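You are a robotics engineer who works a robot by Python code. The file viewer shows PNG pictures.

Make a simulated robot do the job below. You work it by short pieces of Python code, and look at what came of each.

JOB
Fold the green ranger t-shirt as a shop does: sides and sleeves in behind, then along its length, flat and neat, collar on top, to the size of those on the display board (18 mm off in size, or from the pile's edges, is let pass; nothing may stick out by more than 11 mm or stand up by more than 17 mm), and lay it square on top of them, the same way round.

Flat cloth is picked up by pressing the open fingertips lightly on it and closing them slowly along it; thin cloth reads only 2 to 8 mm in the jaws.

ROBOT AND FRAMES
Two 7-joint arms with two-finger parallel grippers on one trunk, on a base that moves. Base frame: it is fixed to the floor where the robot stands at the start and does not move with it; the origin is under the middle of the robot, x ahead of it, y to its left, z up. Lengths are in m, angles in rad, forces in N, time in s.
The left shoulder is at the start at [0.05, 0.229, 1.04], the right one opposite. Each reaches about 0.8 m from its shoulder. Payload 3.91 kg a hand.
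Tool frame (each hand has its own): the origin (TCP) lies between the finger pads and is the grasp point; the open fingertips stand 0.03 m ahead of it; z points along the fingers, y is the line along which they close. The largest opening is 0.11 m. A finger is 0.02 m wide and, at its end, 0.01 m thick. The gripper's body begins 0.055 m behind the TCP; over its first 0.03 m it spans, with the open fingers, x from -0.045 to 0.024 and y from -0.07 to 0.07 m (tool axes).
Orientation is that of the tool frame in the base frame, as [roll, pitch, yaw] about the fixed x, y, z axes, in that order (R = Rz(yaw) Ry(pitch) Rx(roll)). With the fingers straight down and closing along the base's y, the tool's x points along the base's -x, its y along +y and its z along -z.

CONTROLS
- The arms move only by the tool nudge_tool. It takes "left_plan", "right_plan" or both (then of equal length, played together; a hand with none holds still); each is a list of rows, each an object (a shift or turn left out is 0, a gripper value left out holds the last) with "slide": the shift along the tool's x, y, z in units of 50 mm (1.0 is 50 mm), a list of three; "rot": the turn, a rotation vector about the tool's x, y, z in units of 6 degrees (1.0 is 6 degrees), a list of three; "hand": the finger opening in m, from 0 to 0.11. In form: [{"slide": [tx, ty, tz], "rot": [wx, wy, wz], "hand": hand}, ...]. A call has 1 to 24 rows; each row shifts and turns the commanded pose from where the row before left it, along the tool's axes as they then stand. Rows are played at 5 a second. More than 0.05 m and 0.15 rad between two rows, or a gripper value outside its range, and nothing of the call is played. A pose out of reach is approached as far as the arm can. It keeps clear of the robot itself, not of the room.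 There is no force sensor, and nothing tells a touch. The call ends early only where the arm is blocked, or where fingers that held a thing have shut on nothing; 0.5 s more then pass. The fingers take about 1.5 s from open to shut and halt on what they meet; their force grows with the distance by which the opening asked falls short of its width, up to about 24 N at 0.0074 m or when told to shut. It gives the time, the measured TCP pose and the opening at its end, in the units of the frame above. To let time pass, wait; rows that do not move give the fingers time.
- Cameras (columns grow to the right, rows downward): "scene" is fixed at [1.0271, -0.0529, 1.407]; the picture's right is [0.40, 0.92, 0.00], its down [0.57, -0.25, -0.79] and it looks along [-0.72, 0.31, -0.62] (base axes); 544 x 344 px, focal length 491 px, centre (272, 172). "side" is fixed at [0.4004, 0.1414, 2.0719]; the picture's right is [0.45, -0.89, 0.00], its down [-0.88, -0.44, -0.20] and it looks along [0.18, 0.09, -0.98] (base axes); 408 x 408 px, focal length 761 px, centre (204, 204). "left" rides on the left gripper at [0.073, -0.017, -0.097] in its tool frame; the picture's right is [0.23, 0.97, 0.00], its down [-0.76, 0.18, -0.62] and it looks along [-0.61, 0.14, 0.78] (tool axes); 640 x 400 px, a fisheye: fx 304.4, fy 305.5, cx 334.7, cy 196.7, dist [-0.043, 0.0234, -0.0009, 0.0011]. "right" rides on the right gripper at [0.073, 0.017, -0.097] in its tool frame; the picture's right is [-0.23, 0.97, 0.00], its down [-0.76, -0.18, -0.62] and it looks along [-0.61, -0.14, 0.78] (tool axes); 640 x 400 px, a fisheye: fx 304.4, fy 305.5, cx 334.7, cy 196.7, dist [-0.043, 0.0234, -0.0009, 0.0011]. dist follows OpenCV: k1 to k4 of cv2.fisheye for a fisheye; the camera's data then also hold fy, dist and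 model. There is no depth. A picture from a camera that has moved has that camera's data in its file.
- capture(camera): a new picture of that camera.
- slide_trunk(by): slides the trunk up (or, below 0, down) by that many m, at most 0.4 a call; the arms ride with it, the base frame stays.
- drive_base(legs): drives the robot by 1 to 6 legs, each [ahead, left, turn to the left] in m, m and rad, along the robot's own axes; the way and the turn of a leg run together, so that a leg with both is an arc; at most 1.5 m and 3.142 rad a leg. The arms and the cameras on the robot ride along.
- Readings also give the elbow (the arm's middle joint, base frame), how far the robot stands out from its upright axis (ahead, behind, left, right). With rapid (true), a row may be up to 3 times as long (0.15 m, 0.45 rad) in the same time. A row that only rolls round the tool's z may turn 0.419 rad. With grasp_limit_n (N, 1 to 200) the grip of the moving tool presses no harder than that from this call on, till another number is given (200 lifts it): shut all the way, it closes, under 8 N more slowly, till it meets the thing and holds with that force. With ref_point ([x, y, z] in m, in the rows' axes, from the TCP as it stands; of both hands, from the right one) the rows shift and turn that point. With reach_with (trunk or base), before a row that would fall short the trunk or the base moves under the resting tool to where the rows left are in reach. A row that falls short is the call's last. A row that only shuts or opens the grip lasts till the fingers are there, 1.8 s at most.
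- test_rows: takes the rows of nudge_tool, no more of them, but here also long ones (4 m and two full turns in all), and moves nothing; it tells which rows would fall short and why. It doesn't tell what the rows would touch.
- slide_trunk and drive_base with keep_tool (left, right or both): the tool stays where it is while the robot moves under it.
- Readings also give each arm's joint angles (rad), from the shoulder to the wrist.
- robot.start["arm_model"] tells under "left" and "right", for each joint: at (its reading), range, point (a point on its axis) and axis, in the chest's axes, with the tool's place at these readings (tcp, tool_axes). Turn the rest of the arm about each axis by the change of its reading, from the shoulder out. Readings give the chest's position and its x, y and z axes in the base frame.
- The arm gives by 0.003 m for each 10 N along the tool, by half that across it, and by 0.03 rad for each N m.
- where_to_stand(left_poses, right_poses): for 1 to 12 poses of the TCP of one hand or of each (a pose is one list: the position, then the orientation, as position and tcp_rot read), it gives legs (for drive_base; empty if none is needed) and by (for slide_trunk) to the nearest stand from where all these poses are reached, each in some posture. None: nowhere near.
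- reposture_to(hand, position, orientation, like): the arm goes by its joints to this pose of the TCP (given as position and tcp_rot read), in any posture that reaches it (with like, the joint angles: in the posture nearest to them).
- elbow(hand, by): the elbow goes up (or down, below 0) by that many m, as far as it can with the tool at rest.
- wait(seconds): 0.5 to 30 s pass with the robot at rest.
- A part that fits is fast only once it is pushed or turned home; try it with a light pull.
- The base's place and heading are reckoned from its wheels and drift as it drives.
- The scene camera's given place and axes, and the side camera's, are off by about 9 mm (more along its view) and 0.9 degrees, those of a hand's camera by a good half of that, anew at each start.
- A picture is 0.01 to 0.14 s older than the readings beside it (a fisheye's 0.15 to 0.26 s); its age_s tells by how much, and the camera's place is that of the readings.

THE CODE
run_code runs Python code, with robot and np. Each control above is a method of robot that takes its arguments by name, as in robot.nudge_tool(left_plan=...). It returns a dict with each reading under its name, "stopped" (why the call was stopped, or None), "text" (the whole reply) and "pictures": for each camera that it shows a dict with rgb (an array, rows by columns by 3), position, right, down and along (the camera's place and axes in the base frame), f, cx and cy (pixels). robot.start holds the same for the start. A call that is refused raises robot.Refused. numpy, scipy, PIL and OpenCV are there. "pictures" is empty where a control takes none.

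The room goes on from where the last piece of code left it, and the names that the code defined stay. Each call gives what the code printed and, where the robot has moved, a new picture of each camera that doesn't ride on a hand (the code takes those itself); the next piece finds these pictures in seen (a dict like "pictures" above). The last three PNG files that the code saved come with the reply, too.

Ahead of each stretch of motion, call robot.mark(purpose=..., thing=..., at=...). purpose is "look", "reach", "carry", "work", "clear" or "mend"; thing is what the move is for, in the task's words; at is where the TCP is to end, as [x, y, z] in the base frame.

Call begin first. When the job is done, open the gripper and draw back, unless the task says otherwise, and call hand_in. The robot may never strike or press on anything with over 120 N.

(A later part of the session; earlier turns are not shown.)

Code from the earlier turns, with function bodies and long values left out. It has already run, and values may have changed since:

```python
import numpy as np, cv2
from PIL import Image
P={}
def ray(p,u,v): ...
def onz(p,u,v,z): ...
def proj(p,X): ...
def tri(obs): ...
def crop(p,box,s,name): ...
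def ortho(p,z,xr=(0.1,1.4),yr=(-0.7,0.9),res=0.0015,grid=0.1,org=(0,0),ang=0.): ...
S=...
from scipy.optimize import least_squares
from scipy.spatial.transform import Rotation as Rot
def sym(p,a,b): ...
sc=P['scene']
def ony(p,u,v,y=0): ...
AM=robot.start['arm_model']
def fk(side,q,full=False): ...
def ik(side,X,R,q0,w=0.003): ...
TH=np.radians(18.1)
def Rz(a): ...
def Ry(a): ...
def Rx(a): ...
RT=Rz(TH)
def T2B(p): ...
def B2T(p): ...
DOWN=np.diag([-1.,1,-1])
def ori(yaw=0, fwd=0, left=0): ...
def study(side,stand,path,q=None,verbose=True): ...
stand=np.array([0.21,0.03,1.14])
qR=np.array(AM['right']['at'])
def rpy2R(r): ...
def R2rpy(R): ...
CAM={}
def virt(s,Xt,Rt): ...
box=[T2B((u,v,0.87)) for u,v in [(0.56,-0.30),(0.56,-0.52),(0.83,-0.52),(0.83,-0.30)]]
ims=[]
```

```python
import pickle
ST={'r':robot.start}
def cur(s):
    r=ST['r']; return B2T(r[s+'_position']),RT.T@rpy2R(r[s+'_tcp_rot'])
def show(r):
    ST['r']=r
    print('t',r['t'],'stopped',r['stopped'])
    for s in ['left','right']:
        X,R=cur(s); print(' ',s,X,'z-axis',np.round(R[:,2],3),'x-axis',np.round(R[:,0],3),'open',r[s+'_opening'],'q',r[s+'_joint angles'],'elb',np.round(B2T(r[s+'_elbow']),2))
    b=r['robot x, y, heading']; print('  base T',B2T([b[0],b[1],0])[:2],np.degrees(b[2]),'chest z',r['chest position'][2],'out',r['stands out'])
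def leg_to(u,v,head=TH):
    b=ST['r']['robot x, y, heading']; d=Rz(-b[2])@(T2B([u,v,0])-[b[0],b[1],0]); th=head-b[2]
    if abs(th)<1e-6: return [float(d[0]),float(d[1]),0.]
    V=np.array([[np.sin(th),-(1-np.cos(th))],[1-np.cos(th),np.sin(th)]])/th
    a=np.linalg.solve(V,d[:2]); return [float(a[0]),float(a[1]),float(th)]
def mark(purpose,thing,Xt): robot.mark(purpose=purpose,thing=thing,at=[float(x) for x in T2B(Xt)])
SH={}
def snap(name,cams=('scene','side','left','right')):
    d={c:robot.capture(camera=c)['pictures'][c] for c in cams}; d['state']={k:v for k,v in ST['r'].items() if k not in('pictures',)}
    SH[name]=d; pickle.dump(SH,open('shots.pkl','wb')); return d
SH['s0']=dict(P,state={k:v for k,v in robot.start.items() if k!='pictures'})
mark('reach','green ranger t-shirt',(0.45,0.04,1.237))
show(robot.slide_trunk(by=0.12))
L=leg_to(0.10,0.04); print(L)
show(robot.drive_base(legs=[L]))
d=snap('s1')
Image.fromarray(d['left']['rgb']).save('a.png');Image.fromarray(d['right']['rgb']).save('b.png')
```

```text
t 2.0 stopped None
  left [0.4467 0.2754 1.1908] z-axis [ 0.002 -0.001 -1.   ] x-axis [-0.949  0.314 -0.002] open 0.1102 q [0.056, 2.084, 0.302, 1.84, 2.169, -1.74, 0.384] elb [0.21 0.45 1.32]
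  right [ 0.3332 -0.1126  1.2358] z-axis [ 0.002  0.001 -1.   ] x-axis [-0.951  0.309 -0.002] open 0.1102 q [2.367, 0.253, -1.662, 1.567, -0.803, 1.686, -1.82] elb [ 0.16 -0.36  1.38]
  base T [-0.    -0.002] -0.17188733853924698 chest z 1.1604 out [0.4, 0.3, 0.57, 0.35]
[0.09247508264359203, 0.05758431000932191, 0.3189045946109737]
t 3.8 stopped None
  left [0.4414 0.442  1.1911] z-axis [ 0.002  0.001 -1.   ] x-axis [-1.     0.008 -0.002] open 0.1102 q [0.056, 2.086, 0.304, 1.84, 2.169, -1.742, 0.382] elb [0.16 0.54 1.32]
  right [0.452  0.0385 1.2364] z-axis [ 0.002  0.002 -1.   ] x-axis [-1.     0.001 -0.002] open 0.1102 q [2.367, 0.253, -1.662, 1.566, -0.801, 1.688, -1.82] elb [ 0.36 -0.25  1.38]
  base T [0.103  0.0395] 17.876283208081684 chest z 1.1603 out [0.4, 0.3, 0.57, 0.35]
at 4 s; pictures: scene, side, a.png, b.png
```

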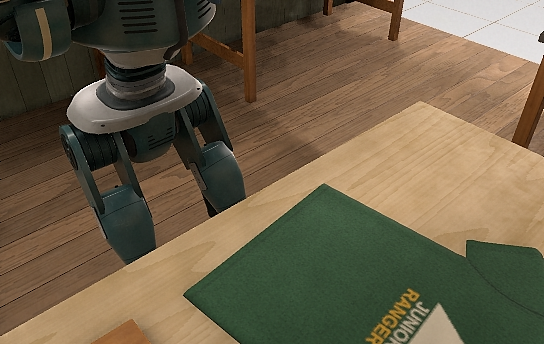

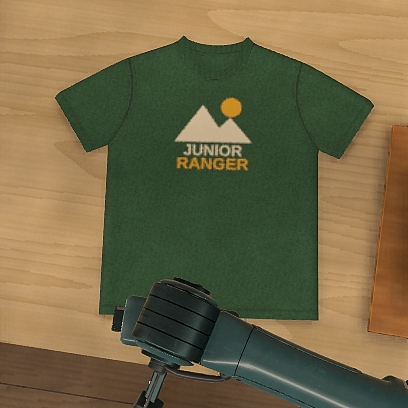

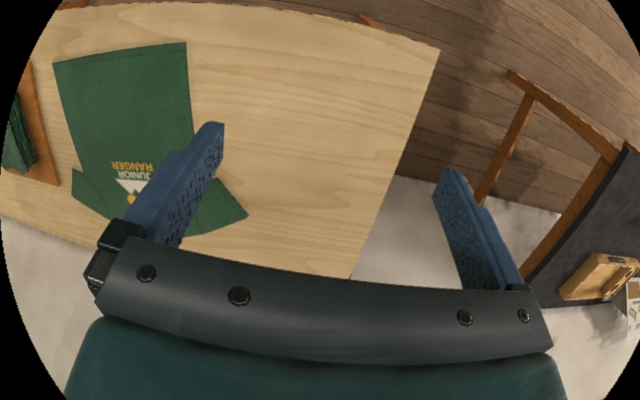

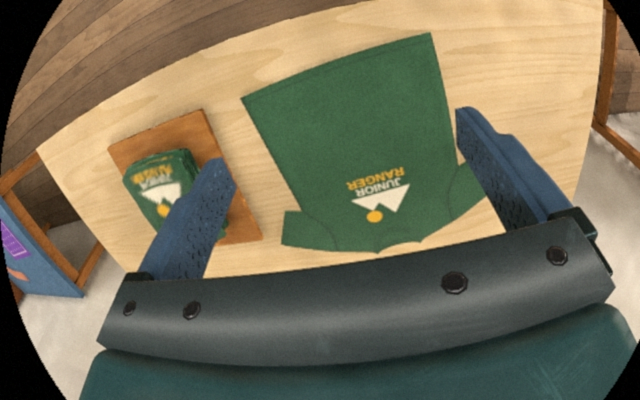

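```python
CMD={}
def rows_from(start,poses,hands=None):
    X,R=start; rows=[]
    for i,(X1,R1) in enumerate(poses):
        X1=np.asarray(X1,float)
        row={'slide':[float(a) for a in R.T@(X1-X)/0.05],'rot':[float(a) for a in Rot.from_matrix(R.T@R1).as_rotvec()/np.radians(6)]}
        if hands is not None and hands[i] is not None: row['hand']=float(hands[i])
        rows.append(row); X,R=X1,R1
    return rows
def slerp(R0,R1,s): return Rot.from_rotvec(Rot.from_matrix(R1@R0.T).as_rotvec()*s).as_matrix()@R0
def dense(way,step=0.04,rstep=0.13,start=None):
    # way: {side:[(X,R[,hand]),...]}; step may be a list per segment
    sides=list(way); n=len(way[sides[0]]); out={s:[] for s in sides}; hs={s:[] for s in sides}
    prev={s:(start[s] if start else cur(s)) for s in sides}; ph={s:ST['r'][s+'_opening'] for s in sides}
    for k in range(n):
        st=step[k] if isinstance(step,(list,tuple)) else step; m=1
        for s in sides:
            w=way[s][k]; m=max(m,int(np.ceil(np.linalg.norm(np.array(w[0])-prev[s][0])/st-1e-6)),int(np.ceil(Rot.from_matrix(w[1]@prev[s][1].T).magnitude()/rstep-1e-6)))
        for s in sides:
            w=way[s][k]; h=w[2] if len(w)>2 else None
            for j in range(1,m+1):
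                out[s].append((prev[s][0]+(np.array(w[0],float)-prev[s][0])*j/m,slerp(prev[s][1],w[1],j/m)))
                hs[s].append(h)
            prev[s]=(np.array(w[0],float),w[1])
    return out,hs
def go(way,step=0.04,rstep=0.13,test=False,start=None,**kw):
    out,hs=dense(way,step,rstep,start); n=len(next(iter(out.values())))
    if test:
        pl={s+'_plan':rows_from(cur(s),[(w[0],w[1]) for w in way[s]]) for s in way}
        r=robot.test_rows(**pl); print(n,'rows;',r['text'][:900]); return r
    i=0
    while i<n:
        j=n if n-i<=24 else i+int(np.ceil((n-i)/np.ceil((n-i)/24)))
        pl={s+'_plan':rows_from(start[s] if (start and i==0) else cur(s),out[s][i:j],hs[s][i:j]) for s in out}
        r=robot.nudge_tool(**pl,**kw); ST['r']=r
        if r['stopped']: print('STOPPED',r['text']); break
        i=j
    show(r)
    for s in out:
        CMD[s]=out[s][-1]; X,R=cur(s); print('  err',s,np.round((X-CMD[s][0])*1000,1),'mm',np.round(Rot.from_matrix(R@CMD[s][1].T).as_rotvec(),4))
    return r
w={'right':[((0.53,-0.17,1.15),ori(-50,8,-12))]}
go({'right':w['right']+[((0.53,-0.145,0.84),ori(-83))]},test=True)
mark('reach','green ranger t-shirt, right hem corner',(0.53,-0.145,0.90))
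r=go(w); print(r['text'])
d=snap('s2')
Image.fromarray(d['right']['rgb']).resize((1280,800),Image.BICUBIC).save('a.png')
Image.fromarray(ortho(d['right'],0.865,xr=(0.45,0.95),yr=(-0.65,-0.15),res=0.0006,grid=0.05,ang=TH)).save('b.png')
```

```text
15 rows; every row is in reach
t 5.7 stopped None
  left [0.4412 0.4423 1.1913] z-axis [ 0.002  0.001 -1.   ] x-axis [-1.     0.008 -0.002] open 0.1102 q [0.056, 2.086, 0.304, 1.838, 2.169, -1.742, 0.382] elb [0.16 0.54 1.32]
  right [ 0.5305 -0.1701  1.1498] z-axis [ 0.141 -0.206 -0.968] x-axis [-0.638  0.729 -0.247] open 0.1102 q [2.424, 0.686, -2.079, 1.854, -1.175, 1.593, -1.311] elb [ 0.32 -0.37  1.34]
  base T [0.1033 0.0396] 17.876283208081684 chest z 1.16 out [0.49, 0.3, 0.57, 0.48]
  err right [ 0.5 -0.1 -0.2] mm [-0.     -0.0009  0.0028]
t: 5.7
left_position: [0.282, 0.5575, 1.1913]
left_tcp_rot: [3.141, 0.002, -2.834]
left_opening: 0.1102
left_joint angles: [0.056, 2.086, 0.304, 1.838, 2.169, -1.742, 0.382]
left_elbow: [-0.0121, 0.5629, 1.3191]
right_position: [0.5571, 0.0031, 1.1498]
right_tcp_rot: [-3.112, 0.25, 2.606]
right_opening: 0.1102
right_joint angles: [2.424, 0.686, -2.079, 1.854, -1.175, 1.593, -1.311]
right_elbow: [0.4199, -0.252, 1.3433]
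right joints allow a turn about the tool's z of: [4.538, -1.745]
trunk travel left (down, up): [-0.38, 0.123]
robot x, y, heading: [0.0859, 0.0697, 0.312]
stands out: [0.49, 0.3, 0.57, 0.48]
chest position: [0.0822, 0.0725, 1.16]
chest axes: [[0.9519, 0.3064, 0.0], [-0.3064, 0.9519, -0.0002], [-0.0001, 0.0002, 1.0]]
at 6 s; pictures: scene, side, a.png, b.png
```

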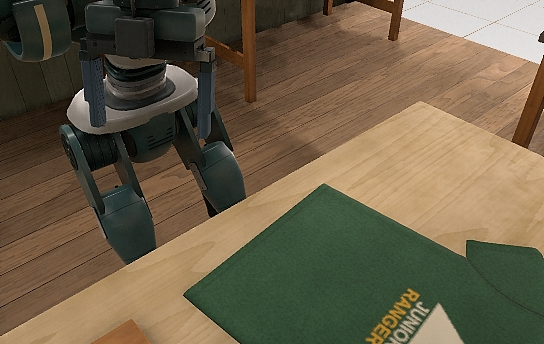

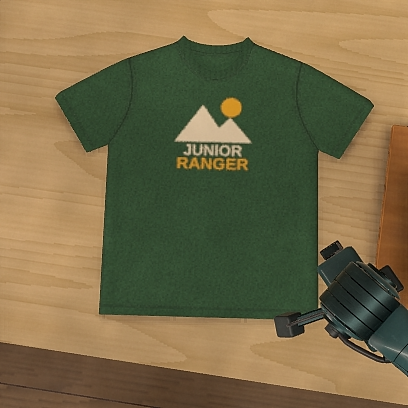

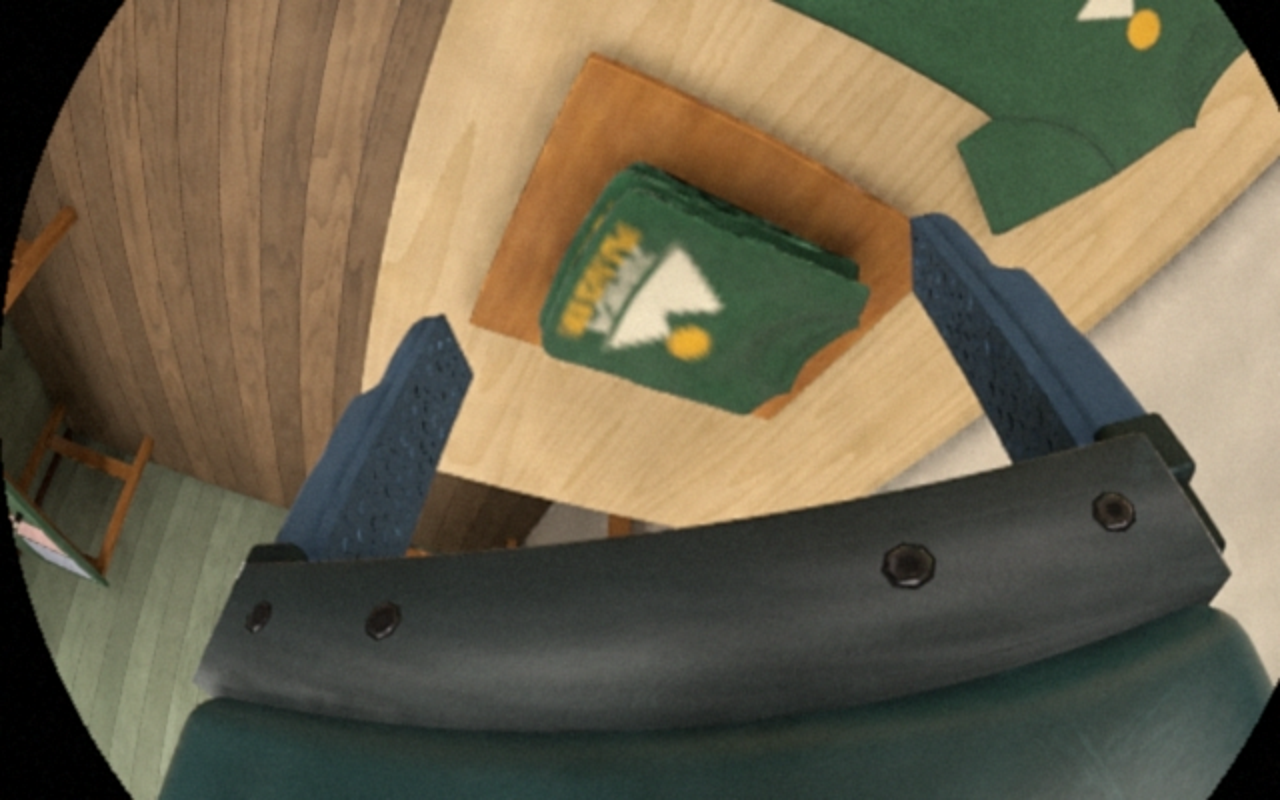

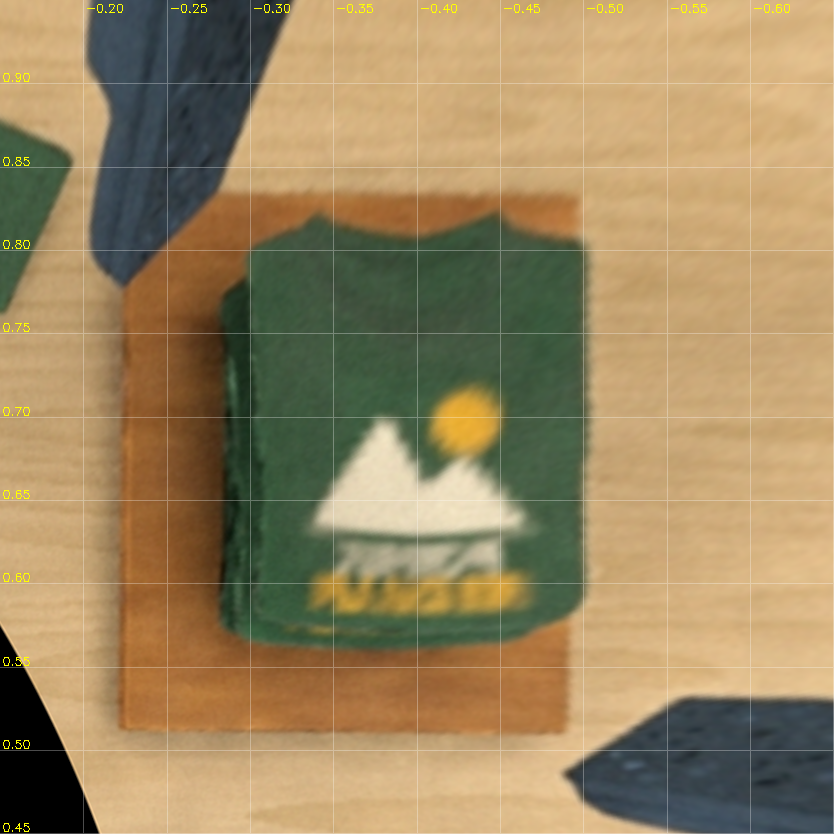

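```python
A0=6.9
qr,e=ik('right',np.array([0.485,-0.175+0.04,0.94])-[0.103,0,1.16],ori(-97),np.array(ST['r']['right_joint angles'])); print(qr,e)
XL=np.array([0.490,0.176,0.94]); RL=ori(90+A0)
mark('reach','green ranger t-shirt, left hem corner',XL)
r=robot.reposture_to(hand='left',position=[float(a) for a in T2B(XL)],orientation=[float(a) for a in R2rpy(RT@RL)],like=[float(a) for a in qr]); show(r)
mark('reach','green ranger t-shirt, right hem corner',(0.53,-0.145,0.94))
r=go({'right':[((0.530,-0.145,0.94),ori(-90+A0),0.035)]},step=0.045,rstep=0.14)
d=snap('s3')
Image.fromarray(d['left']['rgb']).resize((1280,800),Image.BICUBIC).save('a.png')
Image.fromarray(d['right']['rgb']).resize((1280,800),Image.BICUBIC).save('b.png')
```

```text
[ 2.0458  0.5779 -2.2255  2.0678 -1.3711  1.0652 -0.1423] 0.00011530826708259484
t 12.2 stopped None
  left [0.4906 0.1768 0.9401] z-axis [-0.001 -0.002 -1.   ] x-axis [ 0.124 -0.992  0.002] open 0.1102 q [2.021, 0.588, -2.197, 2.042, -1.375, 1.091, -0.157] elb [0.4  0.43 1.26]
  right [ 0.5298 -0.1702  1.15  ] z-axis [ 0.139 -0.204 -0.969] x-axis [-0.637  0.731 -0.245] open 0.1102 q [2.429, 0.686, -2.082, 1.854, -1.171, 1.593, -1.311] elb [ 0.32 -0.37  1.34]
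  base T [0.1033 0.0396] 17.876283208081684 chest z 1.1592 out [0.49, 0.3, 0.46, 0.48]
t 13.8 stopped None
  left [0.4903 0.1761 0.9398] z-axis [-0.001 -0.002 -1.   ] x-axis [ 0.122 -0.993  0.002] open 0.1102 q [2.018, 0.586, -2.199, 2.04, -1.379, 1.087, -0.154] elb [0.4  0.43 1.27]
  right [ 0.5304 -0.1449  0.9401] z-axis [ 0.002  0.    -1.   ] x-axis [-0.12   0.993  0.   ] open 0.0349 q [1.988, 0.703, -2.199, 1.915, -1.372, 1.147, -0.628] elb [ 0.38 -0.38  1.25]
  base T [0.1033 0.0396] 17.876283208081684 chest z 1.1604 out [0.49, 0.3, 0.46, 0.49]
  err right [0.4 0.1 0.1] mm [ 0.0002 -0.0016 -0.0001]
at 14 s; pictures: scene, side, a.png, b.png
```

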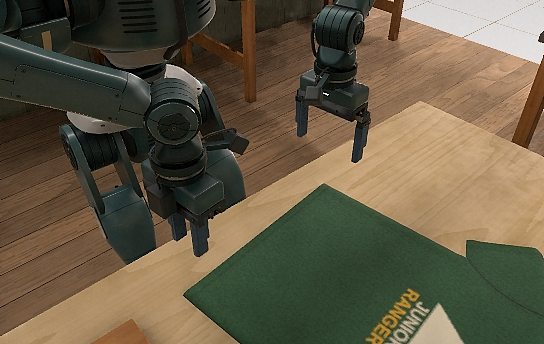

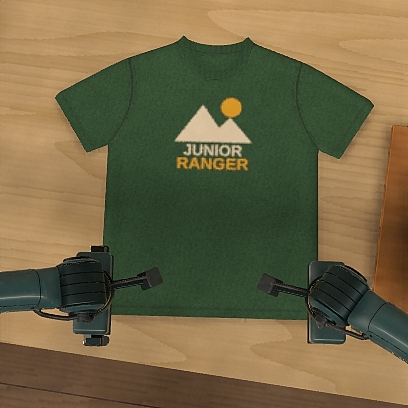

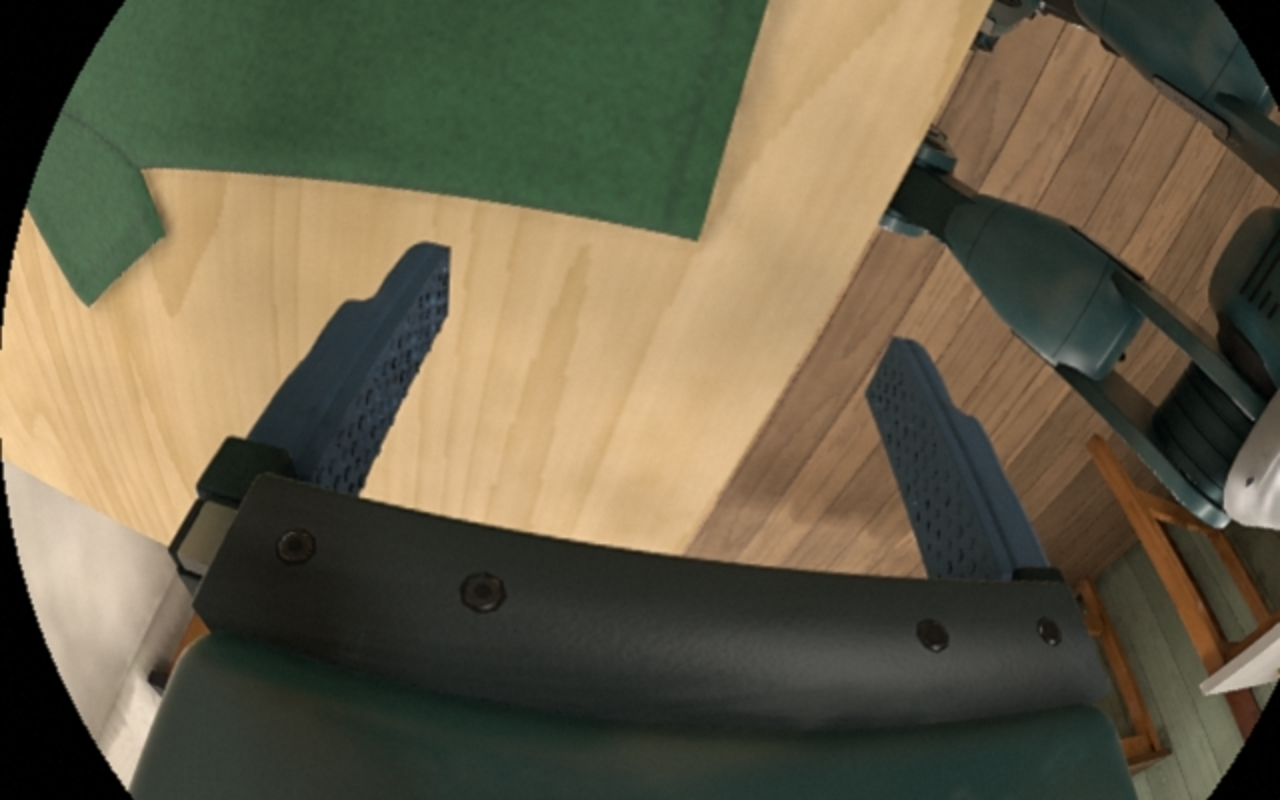

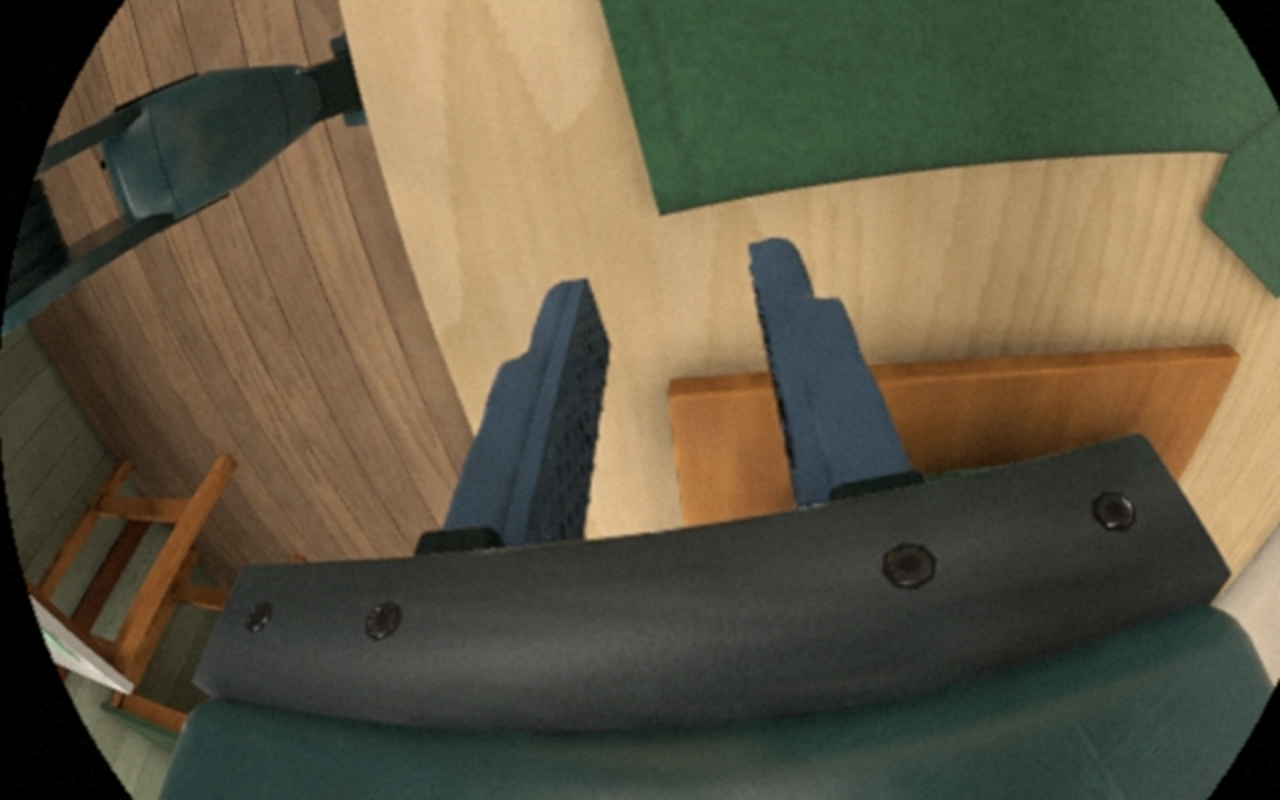

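```python
from scipy import ndimage as ndi
from scipy.spatial import cKDTree
def rays(p,uv):
    uv=np.asarray(uv,float)
    if p.get('model')=='fisheye':
        xd=(uv[:,0]-p['cx'])/p['f']; yd=(uv[:,1]-p['cy'])/p['fy']; td=np.hypot(xd,yd); k=p['dist']; t=td.copy()
        for _ in range(12): t=td/(1+k[0]*t**2+k[1]*t**4+k[2]*t**6+k[3]*t**8)
        s=np.sin(t)/np.maximum(td,1e-9); d=np.c_[xd*s,yd*s,np.cos(t)]
    else: d=np.c_[(uv[:,0]-p['cx'])/p['f'],(uv[:,1]-p['cy'])/p['f'],np.ones(len(uv))]
    return d@np.array([p['right'],p['down'],p['along']])
def onzs(p,uv,z):
    d=rays(p,uv); return p['position']+d*((z-p['position'][2])/d[:,2])[:,None]
def edges(p,up=4,needwood=True):
    im=cv2.resize(p['rgb'],None,fx=up,fy=up,interpolation=cv2.INTER_LINEAR).astype(np.float32)
    R,G,B=im[...,0],im[...,1],im[...,2]
    green=((G-R)>12)&((G-B)>12); wood=(R>130)&(R-B>40)&(G>0.68*R)&(G<0.92*R)
    m=((R<118)&(ndi.binary_dilation(green,iterations=2*up))).astype(np.uint8)
    cs,_=cv2.findContours(m,cv2.RETR_EXTERNAL,cv2.CHAIN_APPROX_NONE)
    pts=np.vstack([c[:,0] for c in cs if len(c)>100])
    if needwood:
        wd=ndi.binary_dilation(wood,iterations=up); pts=pts[wd[pts[:,1],pts[:,0]]]
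    return (pts+0.5)/up
def adj(p,x,frame=None):
    # x: shift(3), rotvec(3), in the camera's own axes
    A=np.c_[p['right'],p['down'],p['along']]; q=dict(p); q['position']=p['position']+A@x[:3]
    A=A@Rot.from_rotvec(x[3:]).as_matrix(); q['right'],q['down'],q['along']=A.T; return q
def badj(p,b,c):
    R=Rz(b[2]); q=dict(p); q['position']=R@(p['position']-c)+c+[b[0],b[1],0]
    for k in('right','down','along'): q[k]=R@p[k]
    return q
ref=edges(SH['s0']['side']); print(len(ref))
refW=onzs(SH['s0']['side'],ref,0.805); k=refW[:,1]>-0.02; k&=B2T(refW.T)[0]>0.45; ref=ref[k]
views=[('s0','scene'),('s0','left'),('s0','right'),('s1','left'),('s1','right'),('s2','right'),('s3','left'),('s3','right')]
E={}
tree0=cKDTree(onzs(SH['s0']['side'],ref,0.805)[:,:2])
for n,c in views:
    e=edges(SH[n][c]); W=onzs(SH[n][c],e,0.805); dd,_=tree0.query(W[:,:2]); e=e[dd<0.025]; E[n,c]=e[::max(1,len(e)//150)]; print(n,c,len(e))
cb=np.array([0.086,0.07,0])
def cams(x):
    C={'side':x[1:7],'scene':x[7:13],'left':x[13:19],'right':x[19:25]}; out={}
    for i,(n,c) in enumerate(views):
        p=adj(SH[n][c],C[c])
        if c!='scene':
            p['position']=p['position']+x[28+3*i:31+3*i]
            if n!='s0': p=badj(p,x[25:28],cb)
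        out[n,c]=p
    return adj(SH['s0']['side'],C['side']),out
sig=np.r_[0.05,[.005,.005,.008,.009,.009,.009]*2,[.003,.003,.003,.005,.005,.005]*2,.003,.003,.005,[.002]*(3*len(views))]
def res(x):
    ps,out=cams(x); z=0.805+x[0]; Wr=onzs(ps,ref,z)[:,:2]
    Ws=ndi.gaussian_filter1d(Wr,3,axis=0,mode='nearest'); tg=np.roll(Ws,-6,0)-np.roll(Ws,6,0); tg/=np.linalg.norm(tg,axis=1)[:,None]+1e-12
    tr=cKDTree(Ws); rr=[]
    for kx,p in out.items():
        W=onzs(p,E[kx],z); dd,i=tr.query(W[:,:2]); dn=(W[:,0]-Ws[i,0])*tg[i,1]-(W[:,1]-Ws[i,1])*tg[i,0]
        dist=np.linalg.norm(W-p['position'],axis=1); rr.append(dn/np.hypot(0.0005,dist/300*0.5)/3)
    return np.r_[np.concatenate(rr),x/sig]
s=least_squares(res,np.zeros(len(sig)),x_scale=sig,loss='soft_l1',diff_step=None,max_nfev=40)
X0=s.x; print('z',0.805+X0[0],'sd',np.sqrt(np.linalg.inv(s.jac.T@s.jac)[0,0]),'rms',np.sqrt(np.mean(s.fun[:-len(sig)]**2))*3)
print(X0[1:25].reshape(4,6),X0[25:28],X0[28:].reshape(-1,3))
ps,out=cams(X0); zc=0.805+X0[0]
for k,(u,v) in S.items(): print(k,B2T(onz(ps,u/3,v/3,zc)))
print('L',B2T(onz(adj(SH['s3']['left'],X0[13:19]),698/2,241/2,zc)),B2T(onz(SH['s3']['left'],698/2,241/2,zc)))
print('R',B2T(onz(adj(SH['s3']['right'],X0[19:25]),661/2,215/2,zc)),B2T(onz(SH['s3']['right'],661/2,215/2,zc)))
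```

```text
4115
s0 scene 1777
s0 left 1887
s0 right 1176
s1 left 1907
s1 right 1646
s2 right 1209
s3 left 1746
s3 right 1698
z 0.808468568713765 sd 0.003811879196146316 rms 0.579177463416946
[[-0.0006  0.0008  0.0017  0.0004 -0.0026 -0.0053]
 [-0.0009 -0.0023 -0.0082  0.007  -0.0037 -0.0048]
 [-0.001  -0.001  -0.004   0.0014  0.0011 -0.0041]
 [-0.0019  0.0007  0.0047  0.0027 -0.011  -0.0038]] [-0.0026 -0.0019  0.0054] [[ 0.      0.     -0.    ]
 [ 0.0001  0.0003  0.0003]
 [ 0.001   0.0005  0.0003]
 [ 0.0002  0.0004  0.    ]
 [-0.0002  0.0012 -0.0001]
 [-0.0012  0.0002 -0.0003]
 [ 0.0033 -0.0007  0.0002]
 [-0.0024 -0.0026 -0.001 ]]
hemL [0.4709 0.194  0.8085]
hemR [ 0.5161 -0.1634  0.8085]
pitL [0.7573 0.2308 0.8085]
pitR [ 0.8007 -0.1263  0.8085]
slLlo [0.7376 0.265  0.8085]
slLhi [0.8259 0.3384 0.8085]
slRlo [ 0.793  -0.1646  0.8085]
slRhi [ 0.8968 -0.2127  0.8085]
shL [0.917  0.223  0.8085]
shR [ 0.9572 -0.0782  0.8085]
nL [0.9752 0.135  0.8085]
nR [0.9897 0.0219 0.8085]
nmid [0.9659 0.0768 0.8085]
txtL [0.7323 0.1082 0.8085]
txtR [ 0.7489 -0.0125  0.8085]
sun [0.8554 0.0322 0.8085]
b1 [ 0.5109 -0.2453  0.8085]
b2 [ 0.8666 -0.2462  0.8085]
L [0.4706 0.1952 0.8085] [0.469  0.1973 0.8085]
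R [ 0.5208 -0.1626  0.8085] [ 0.5256 -0.1616  0.8085]
at 14 s; pictures: none, as the robot has not moved
```

```python
def hc(d,s): return adj(d[s],X0[13:19] if s=='left' else X0[19:25])
def two(d,name='a.png',box=None,sc=2):
    ims=[]
    for s in['left','right']:
        im=Image.fromarray(d[s]['rgb'])
        if box: im=im.crop(box)
        ims.append(np.array(im.resize((int(im.width*sc),int(im.height*sc)),Image.BICUBIC)))
    Image.fromarray(np.hstack(ims)).save(name)
GL=np.array([0.4887,0.179]); GR=np.array([0.5346,-0.142]); A0=7.2
RL=ori(90+A0); RR=ori(-90+A0)
mark('reach','green ranger t-shirt, hem corners',(*GR,0.835))
r=go({'left':[((*GL,0.86),RL,0.036),((*GL,0.845),RL,0.036)],'right':[((*GR,0.86),RR,0.036),((*GR,0.845),RR,0.036)]},step=0.02)
d=snap('s4'); two(d,box=(170,20,490,300),sc=2.5)
```

```text
t 15.5 stopped None
  left [0.4888 0.1791 0.8447] z-axis [ 0.003  0.    -1.   ] x-axis [ 0.124 -0.992  0.   ] open 0.0364 q [1.742, 0.571, -2.208, 1.967, -1.649, 1.016, -0.068] elb [0.42 0.42 1.19]
  right [ 0.5346 -0.1423  0.8443] z-axis [ 0.  0. -1.] x-axis [-0.122  0.993  0.   ] open 0.0349 q [1.724, 0.66, -2.189, 1.815, -1.574, 1.035, -0.579] elb [ 0.4  -0.36  1.19]
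  base T [0.1033 0.0396] 17.876283208081684 chest z 1.1599 out [0.49, 0.3, 0.45, 0.48]
  err left [ 0.1  0.1 -0.3] mm [ 0.0003 -0.0026 -0.0018]
  err right [ 0.  -0.3 -0.7] mm [ 0.0001 -0.0004 -0.0034]
at 15 s; pictures: scene, side, a.png
```

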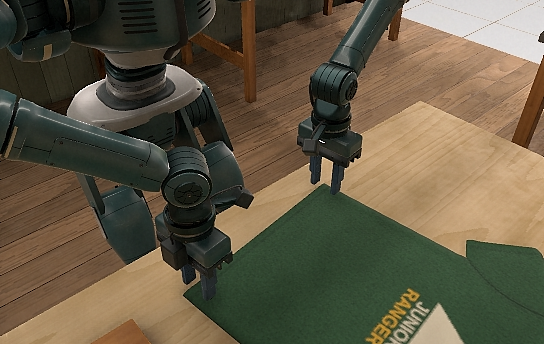

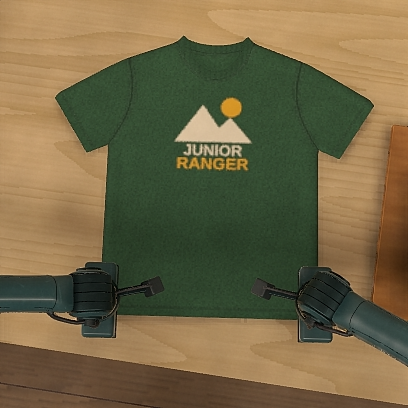

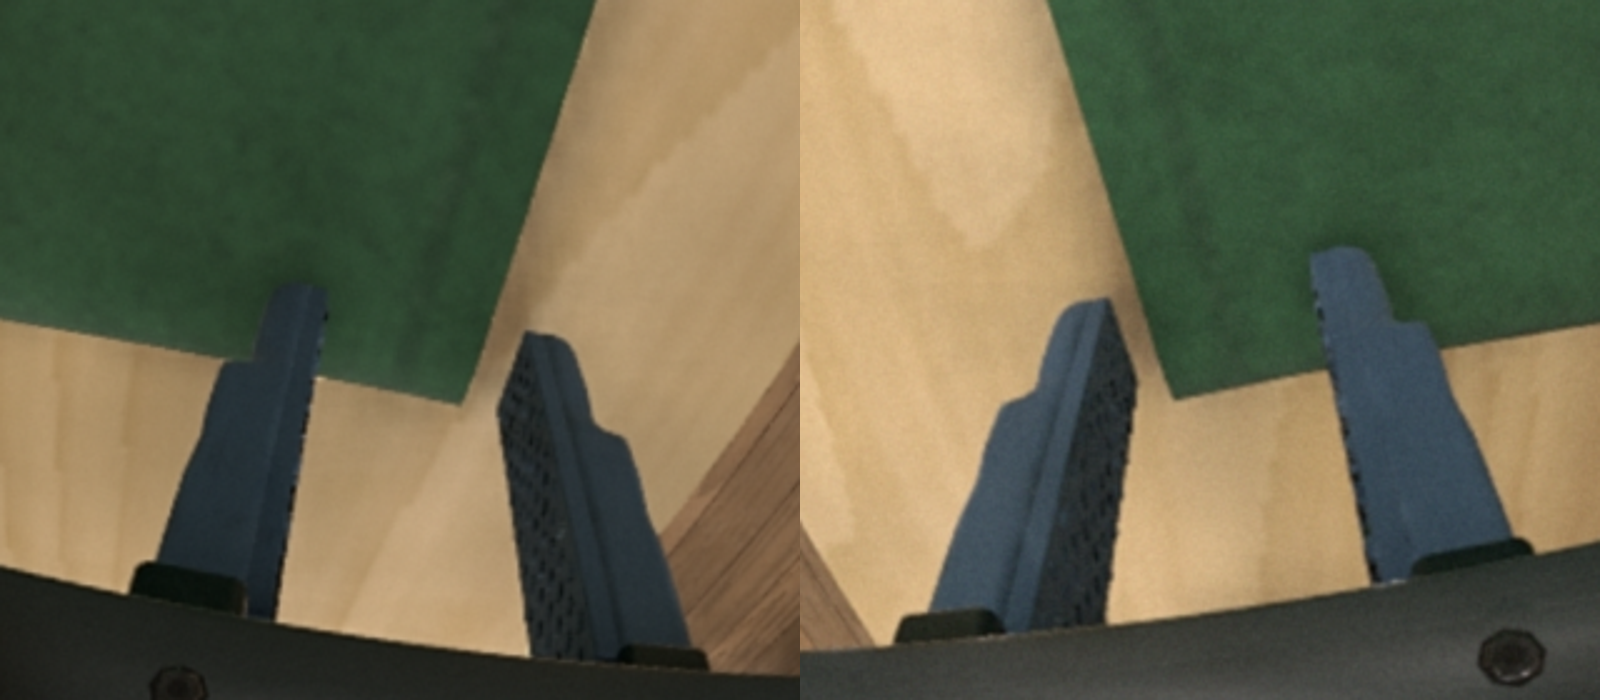

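```python
f=lambda x,y,s:(170+(x-(800 if s=='right' else 0))/2.5,20+y/2.5)
for s,c3,c4 in [('left',(698/2,241/2),f(461,406,'left')),('right',(661/2,215/2),f(1173,401,'right'))]:
    X,e=tri([(hc(SH['s3'],s),*c3),(hc(SH['s4'],s),*c4)]); print(s,B2T(X),e)
# fingertip corners in the tool frame, from two openings
def toolcam(s,x=None):
    p=dict(P[s]); A=CAM[s][1]; p.update(position=CAM[s][0],right=A[:,0],down=A[:,1],along=A[:,2])
    return adj(p,x) if x is not None else p
tips={'left':[(0.1102,-1,(449/2,247/2)),(0.1102,1,(897/2,338/2)),(0.0364,-1,f(326,286,'left')),(0.0364,1,f(527,331,'left'))],
      'right':[(0.1102,-1,(220.5,157)),(0.1102,1,(455.5,109)),(0.0349,-1,f(1108,297,'right')),(0.0349,1,f(1311,255,'right'))]}
for s in tips:
    p=toolcam(s,X0[13:19] if s=='left' else X0[19:25])
    def fr(x): return np.concatenate([proj(p,[x[0],x[1]+sg*(o/2+x[3]),x[2]])-uv for o,sg,uv in tips[s]])
    z=least_squares(fr,[0.01,0,0.03,0]); print(s,z.x,np.round(z.fun,1))
# dense: wood-plane height from s3 vs s4
def planefit(pa,pb,c,half,zs):
    out=[]
    for z in zs:
        a=ortho(pa,z,xr=(c[0]-half[0],c[0]+half[0]),yr=(c[1]-half[1],c[1]+half[1]),res=0.0005,grid=0,ang=TH).astype(np.float32).mean(2)
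        b=ortho(pb,z,xr=(c[0]-half[0],c[0]+half[0]),yr=(c[1]-half[1],c[1]+half[1]),res=0.0005,grid=0,ang=TH).astype(np.float32).mean(2)
        h=lambda a:cv2.GaussianBlur(a,(0,0),2)-cv2.GaussianBlur(a,(0,0),10)
        a,b=h(a),h(b); m=cv2.matchTemplate(a,b[10:-10,10:-10],cv2.TM_CCOEFF_NORMED); out.append((round(z,4),round(float(m.max()),3),np.unravel_index(m.argmax(),m.shape)))
    return out
```

```text
left [0.4691 0.1988 0.7995] [array([-0.4,  0. ]), array([ 0.5, -0. ])]
right [ 0.5206 -0.1634  0.8063] [array([-0.1, -0. ]), array([0.1, 0. ])]
left [ 0.0116 -0.0007  0.0254  0.0012] [-0.3 -1.6 -0.7  0.2  0.3  1.1  0.5  0.3]
right [ 0.0132 -0.0023  0.0276  0.001 ] [ 0.5  0.1  0.4 -0.3 -0.4  0.2 -0.4  0. ]
at 15 s; pictures: none, as the robot has not moved
```

```python
def camdz(da,db,s,z=0.803):
    # true camera shift between two pictures, from the wood and hem texture (table frame)
    pa,pb=hc(da,s),hc(db,s); g=lambda p:cv2.GaussianBlur(p['rgb'].astype(np.float32).mean(2),(0,0),1.2)
    Ia,Ib=g(pa),g(pb); hp=lambda I:I-cv2.GaussianBlur(I,(0,0),8); Ia,Ib=hp(Ia),hp(Ib)
    uu,vv=np.meshgrid(np.arange(130,520,2),np.arange(12,100,2)); uv=np.c_[uu.ravel(),vv.ravel()].astype(float)
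    W=onzs(pa,uv,z); k=B2T(W.T)[0]>0.42; W=W[k]; uv=uv[k]
    a=ndi.map_coordinates(Ia,[uv[:,1],uv[:,0]],order=1)
    def fr(x):
        q=dict(pb); q['position']=pb['position']+T2B(x[:3]); w=proj(q,W); return ndi.map_coordinates(Ib,[w[:,1],w[:,0]],order=1)-a
    r=least_squares(fr,np.zeros(3),x_scale=0.001,diff_step=None,loss='soft_l1',f_scale=2); return np.round(r.x*1000,1)
r=go({'left':[((*GL,0.833),RL)],'right':[((*GR,0.833),RR)]},step=0.006)
d=snap('s5'); two(d,box=(170,20,490,300),sc=2.5)
for s in['left','right']: print(s,camdz(SH['s4'],d,s))
```

```text
t 16.2 stopped None
  left [0.4885 0.1789 0.8336] z-axis [ 0.001  0.    -1.   ] x-axis [ 0.124 -0.992 -0.   ] open 0.0364 q [1.716, 0.562, -2.215, 1.951, -1.672, 1.0, -0.063] elb [0.42 0.42 1.19]
  right [ 0.5344 -0.142   0.8347] z-axis [ 0.002  0.    -1.   ] x-axis [-0.131  0.991  0.   ] open 0.0349 q [1.702, 0.653, -2.194, 1.801, -1.592, 1.018, -0.583] elb [ 0.4  -0.36  1.18]
  base T [0.1033 0.0396] 17.876283208081684 chest z 1.16 out [0.49, 0.3, 0.45, 0.48]
  err left [-0.2 -0.1  0.6] mm [ 0.0001 -0.0006 -0.0018]
  err right [-0.2  0.   1.7] mm [ 0.0002 -0.0016  0.0056]
left [-0.   0.1 -0.9]
right [ 0.3  0.2 -0.4]
at 16 s; pictures: scene, side, a.png
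```

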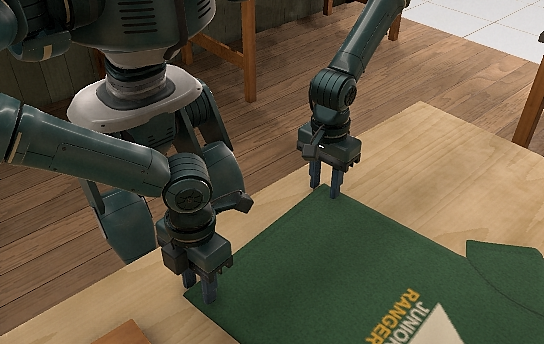

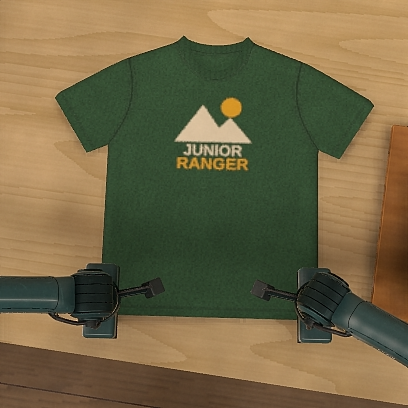

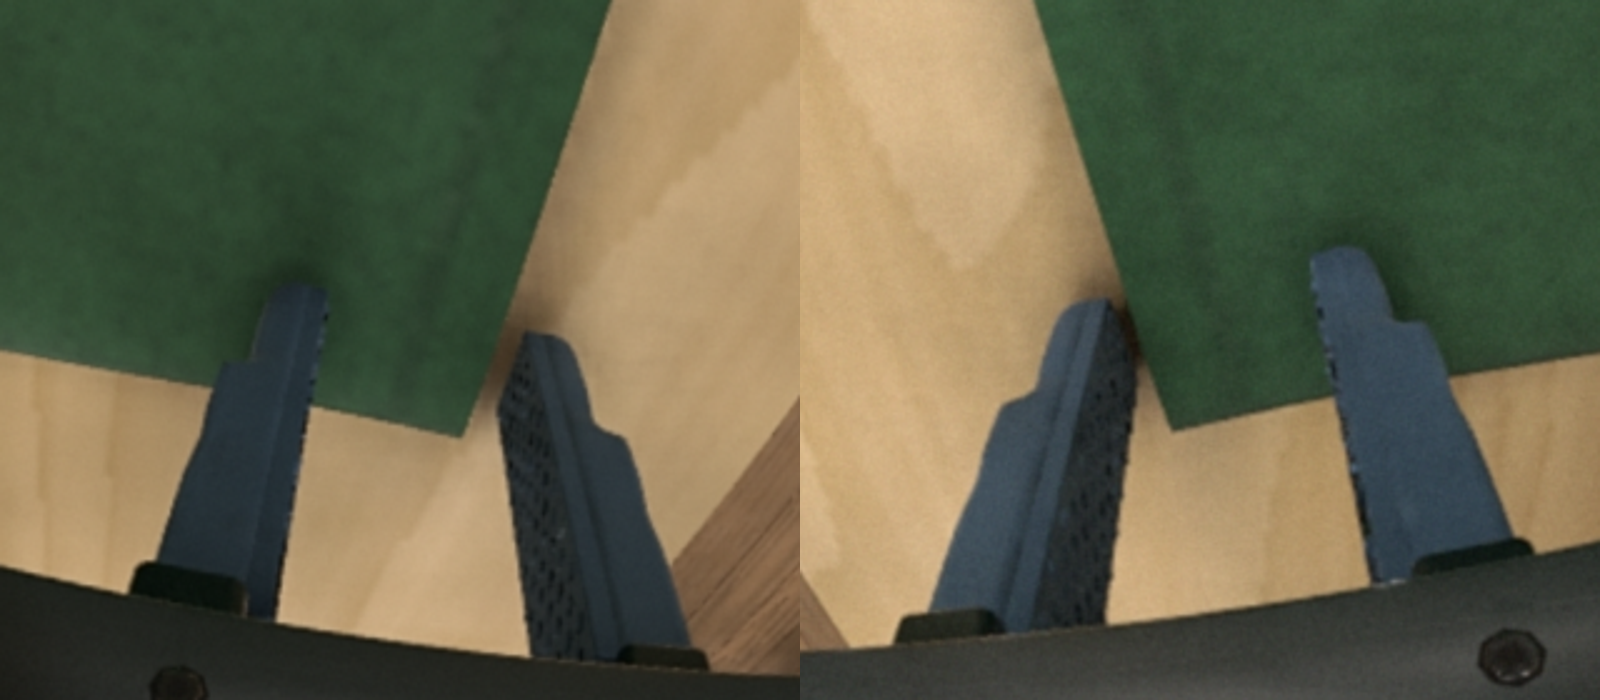

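```python
r=robot.nudge_tool(left_plan=[{'slide':[0,0,0.005/0.05]}],right_plan=[{'slide':[0,0,0.003/0.05]}]); show(r)
d=snap('s6'); two(d,box=(170,20,490,300),sc=2.5)
for s in['left','right']: print(s,camdz(SH['s5'],d,s))
```

```text
t 16.8 stopped None
  left [0.4887 0.1788 0.8328] z-axis [ 0.009  0.    -1.   ] x-axis [ 0.126 -0.992  0.001] open 0.036 q [1.712, 0.56, -2.217, 1.951, -1.684, 0.997, -0.054] elb [0.42 0.42 1.19]
  right [ 0.5348 -0.142   0.8341] z-axis [ 0.007  0.001 -1.   ] x-axis [-0.13   0.992  0.   ] open 0.0349 q [1.7, 0.653, -2.196, 1.799, -1.599, 1.014, -0.581] elb [ 0.4  -0.36  1.18]
  base T [0.1033 0.0396] 17.876283208081684 chest z 1.1606 out [0.49, 0.3, 0.45, 0.48]
left [-0.2 -0.3 -0.3]
right [-0.3  0.1  0.1]
at 17 s; pictures: scene, side, a.png
```

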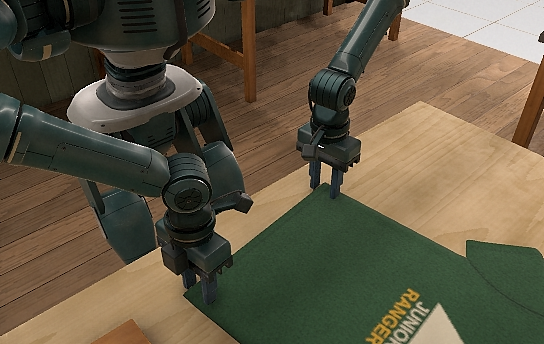

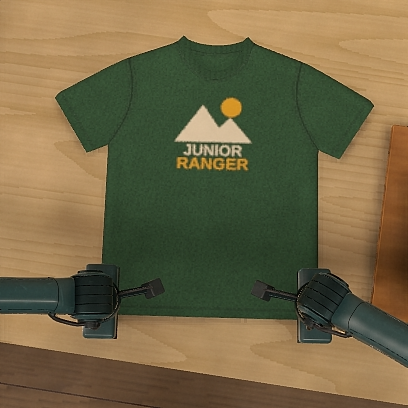

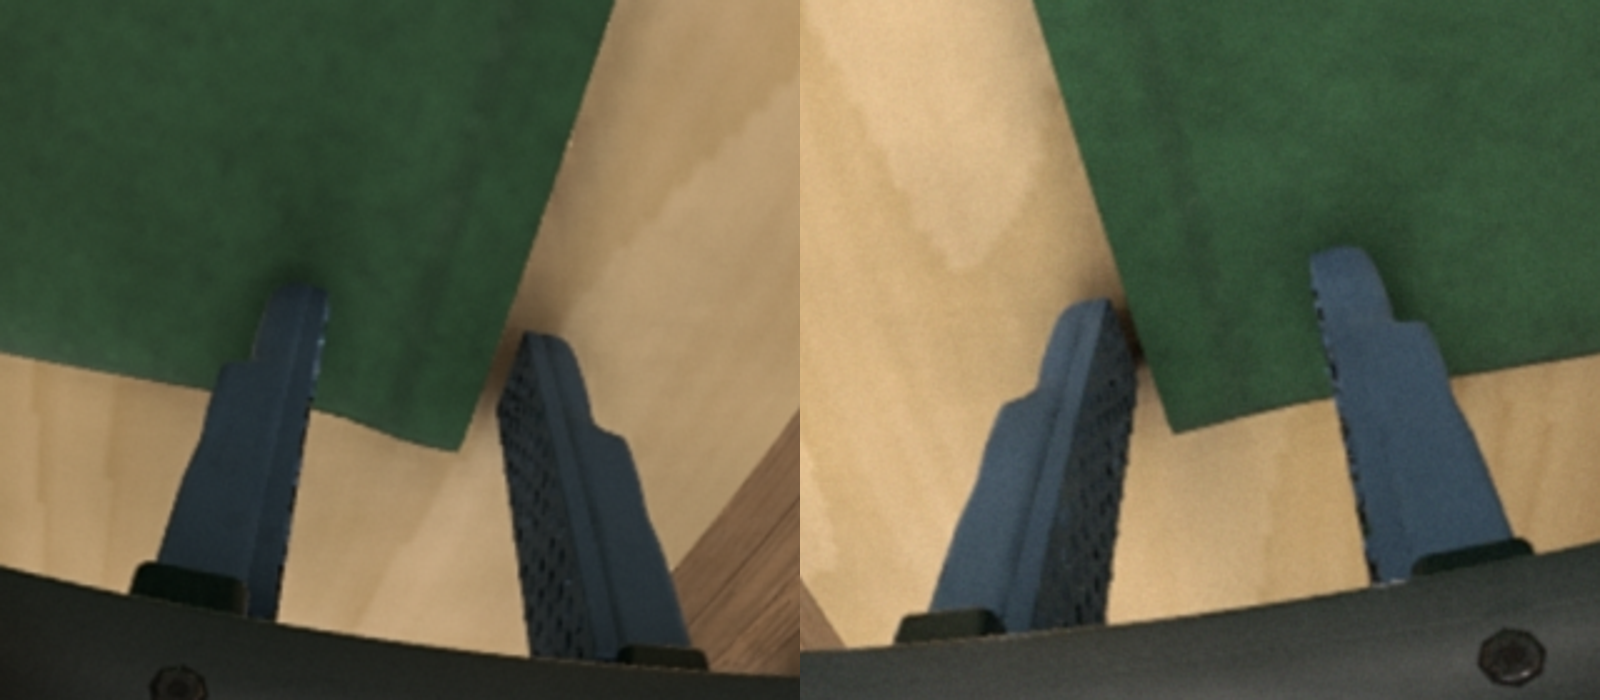

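```python
mark('work','green ranger t-shirt, pinch the hem',(*GR,0.834))
hs=[0.031,0.027,0.023,0.019,0.015,0.011,0.006,0.0]
lp=[{'hand':h} for h in hs]; rp=[{'hand':h} for h in hs]
lp[0]['slide']=[0,0,-0.0015/0.05]
for p_ in (lp,rp):
    for row in p_[1:]: row['slide']=[0,0,-0.00005/0.05]
r=robot.nudge_tool(left_plan=lp,right_plan=rp); show(r)
d=snap('s7'); two(d,box=(170,20,490,300),sc=2.5)
```

```text
t 24.6 stopped None
  left [0.4897 0.1787 0.8332] z-axis [ 0.006 -0.001 -1.   ] x-axis [ 0.129 -0.992  0.002] open 0.0072 q [1.712, 0.562, -2.213, 1.948, -1.677, 1.0, -0.058] elb [0.42 0.42 1.19]
  right [ 0.5351 -0.1412  0.8342] z-axis [ 0.006 -0.001 -1.   ] x-axis [-0.131  0.991 -0.002] open 0.0068 q [1.7, 0.649, -2.192, 1.799, -1.597, 1.018, -0.579] elb [ 0.4  -0.36  1.18]
  base T [0.1033 0.0396] 17.876283208081684 chest z 1.1603 out [0.49, 0.3, 0.45, 0.48]
at 25 s; pictures: scene, side, a.png
```

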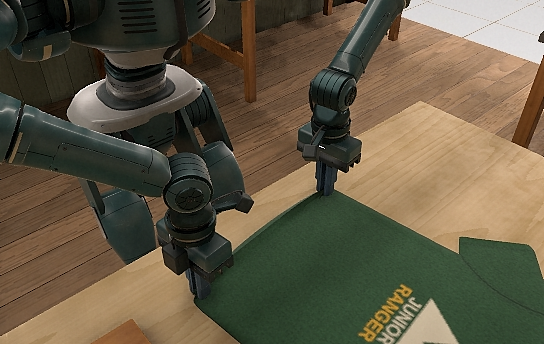

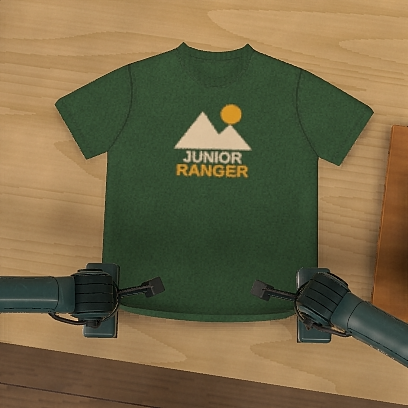

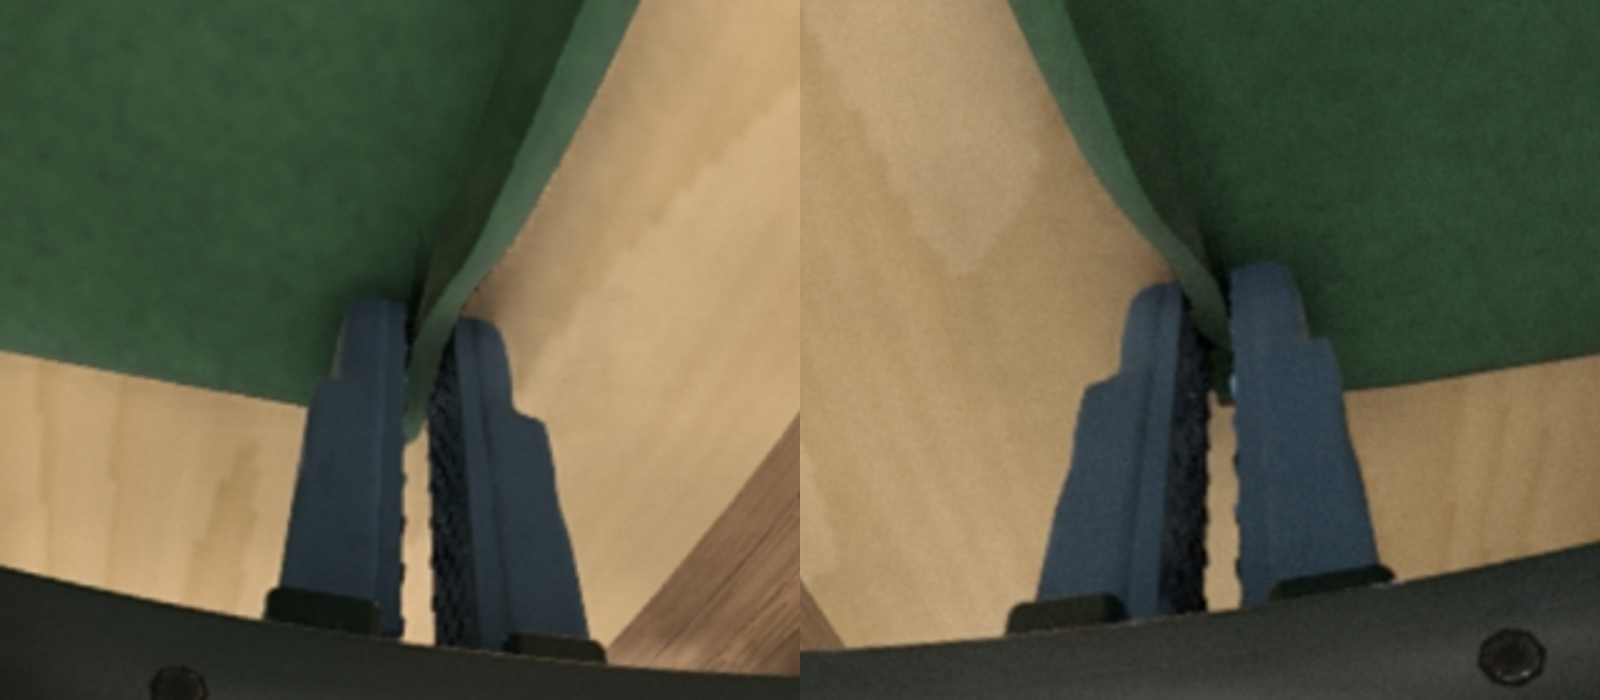

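```python
def pair(u,v,z,half,yaw=0,fwd=0,lean=0):
    c=np.array([u,v,z]); l=Rz(np.radians(yaw))@[0,half,0]; Y=Rz(np.radians(yaw))
    return (c+l,Y@ori(90,fwd,-lean)),(c-l,Y@ori(-90,fwd,lean))
def W2(lst): return {'left':[a for a,b in lst],'right':[b for a,b in lst]}
h=np.linalg.norm(cur('left')[0]-cur('right')[0])/2; print(h)
w=W2([pair(0.515,0.02,0.87,h,8),pair(0.53,0.03,1.0,h,6),pair(0.51,0.045,1.15,h,3,5),pair(0.46,0.06,1.27,h,0,12),pair(0.42,0.06,1.315,h,0,15)])
r=go(w,test=True)
if 'every row' in r['text']:
    mark('work','green ranger t-shirt, turn it over',w['right'][-1][0])
    r=go(w,step=[0.02,0.033,0.033,0.027,0.02])
    d=snap('s8'); two(d,sc=1.25)
```

```text
0.16156055366332467
15 rows; every row is in reach
t 29.3 stopped None
  left [0.4222 0.2209 1.3133] z-axis [ 0.249  0.004 -0.969] x-axis [-0.    -1.    -0.004] open 0.004 q [2.627, 0.759, -1.662, 1.812, -0.88, 1.874, -0.435] elb [0.27 0.47 1.37]
  right [ 0.4227 -0.1023  1.3136] z-axis [ 0.247 -0.001 -0.969] x-axis [ 0.002  1.    -0.001] open 0.0029 q [2.634, 0.661, -1.676, 1.78, -0.852, 1.819, -0.398] elb [ 0.28 -0.36  1.38]
  base T [0.1033 0.0396] 17.876283208081684 chest z 1.16 out [0.36, 0.3, 0.49, 0.47]
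  err left [ 2.2 -0.7 -1.7] mm [ 0.004   0.0102 -0.0001]
  err right [ 2.7 -0.7 -1.4] mm [-0.001   0.0122 -0.0017]
at 32 s; pictures: scene, side, a.png
```

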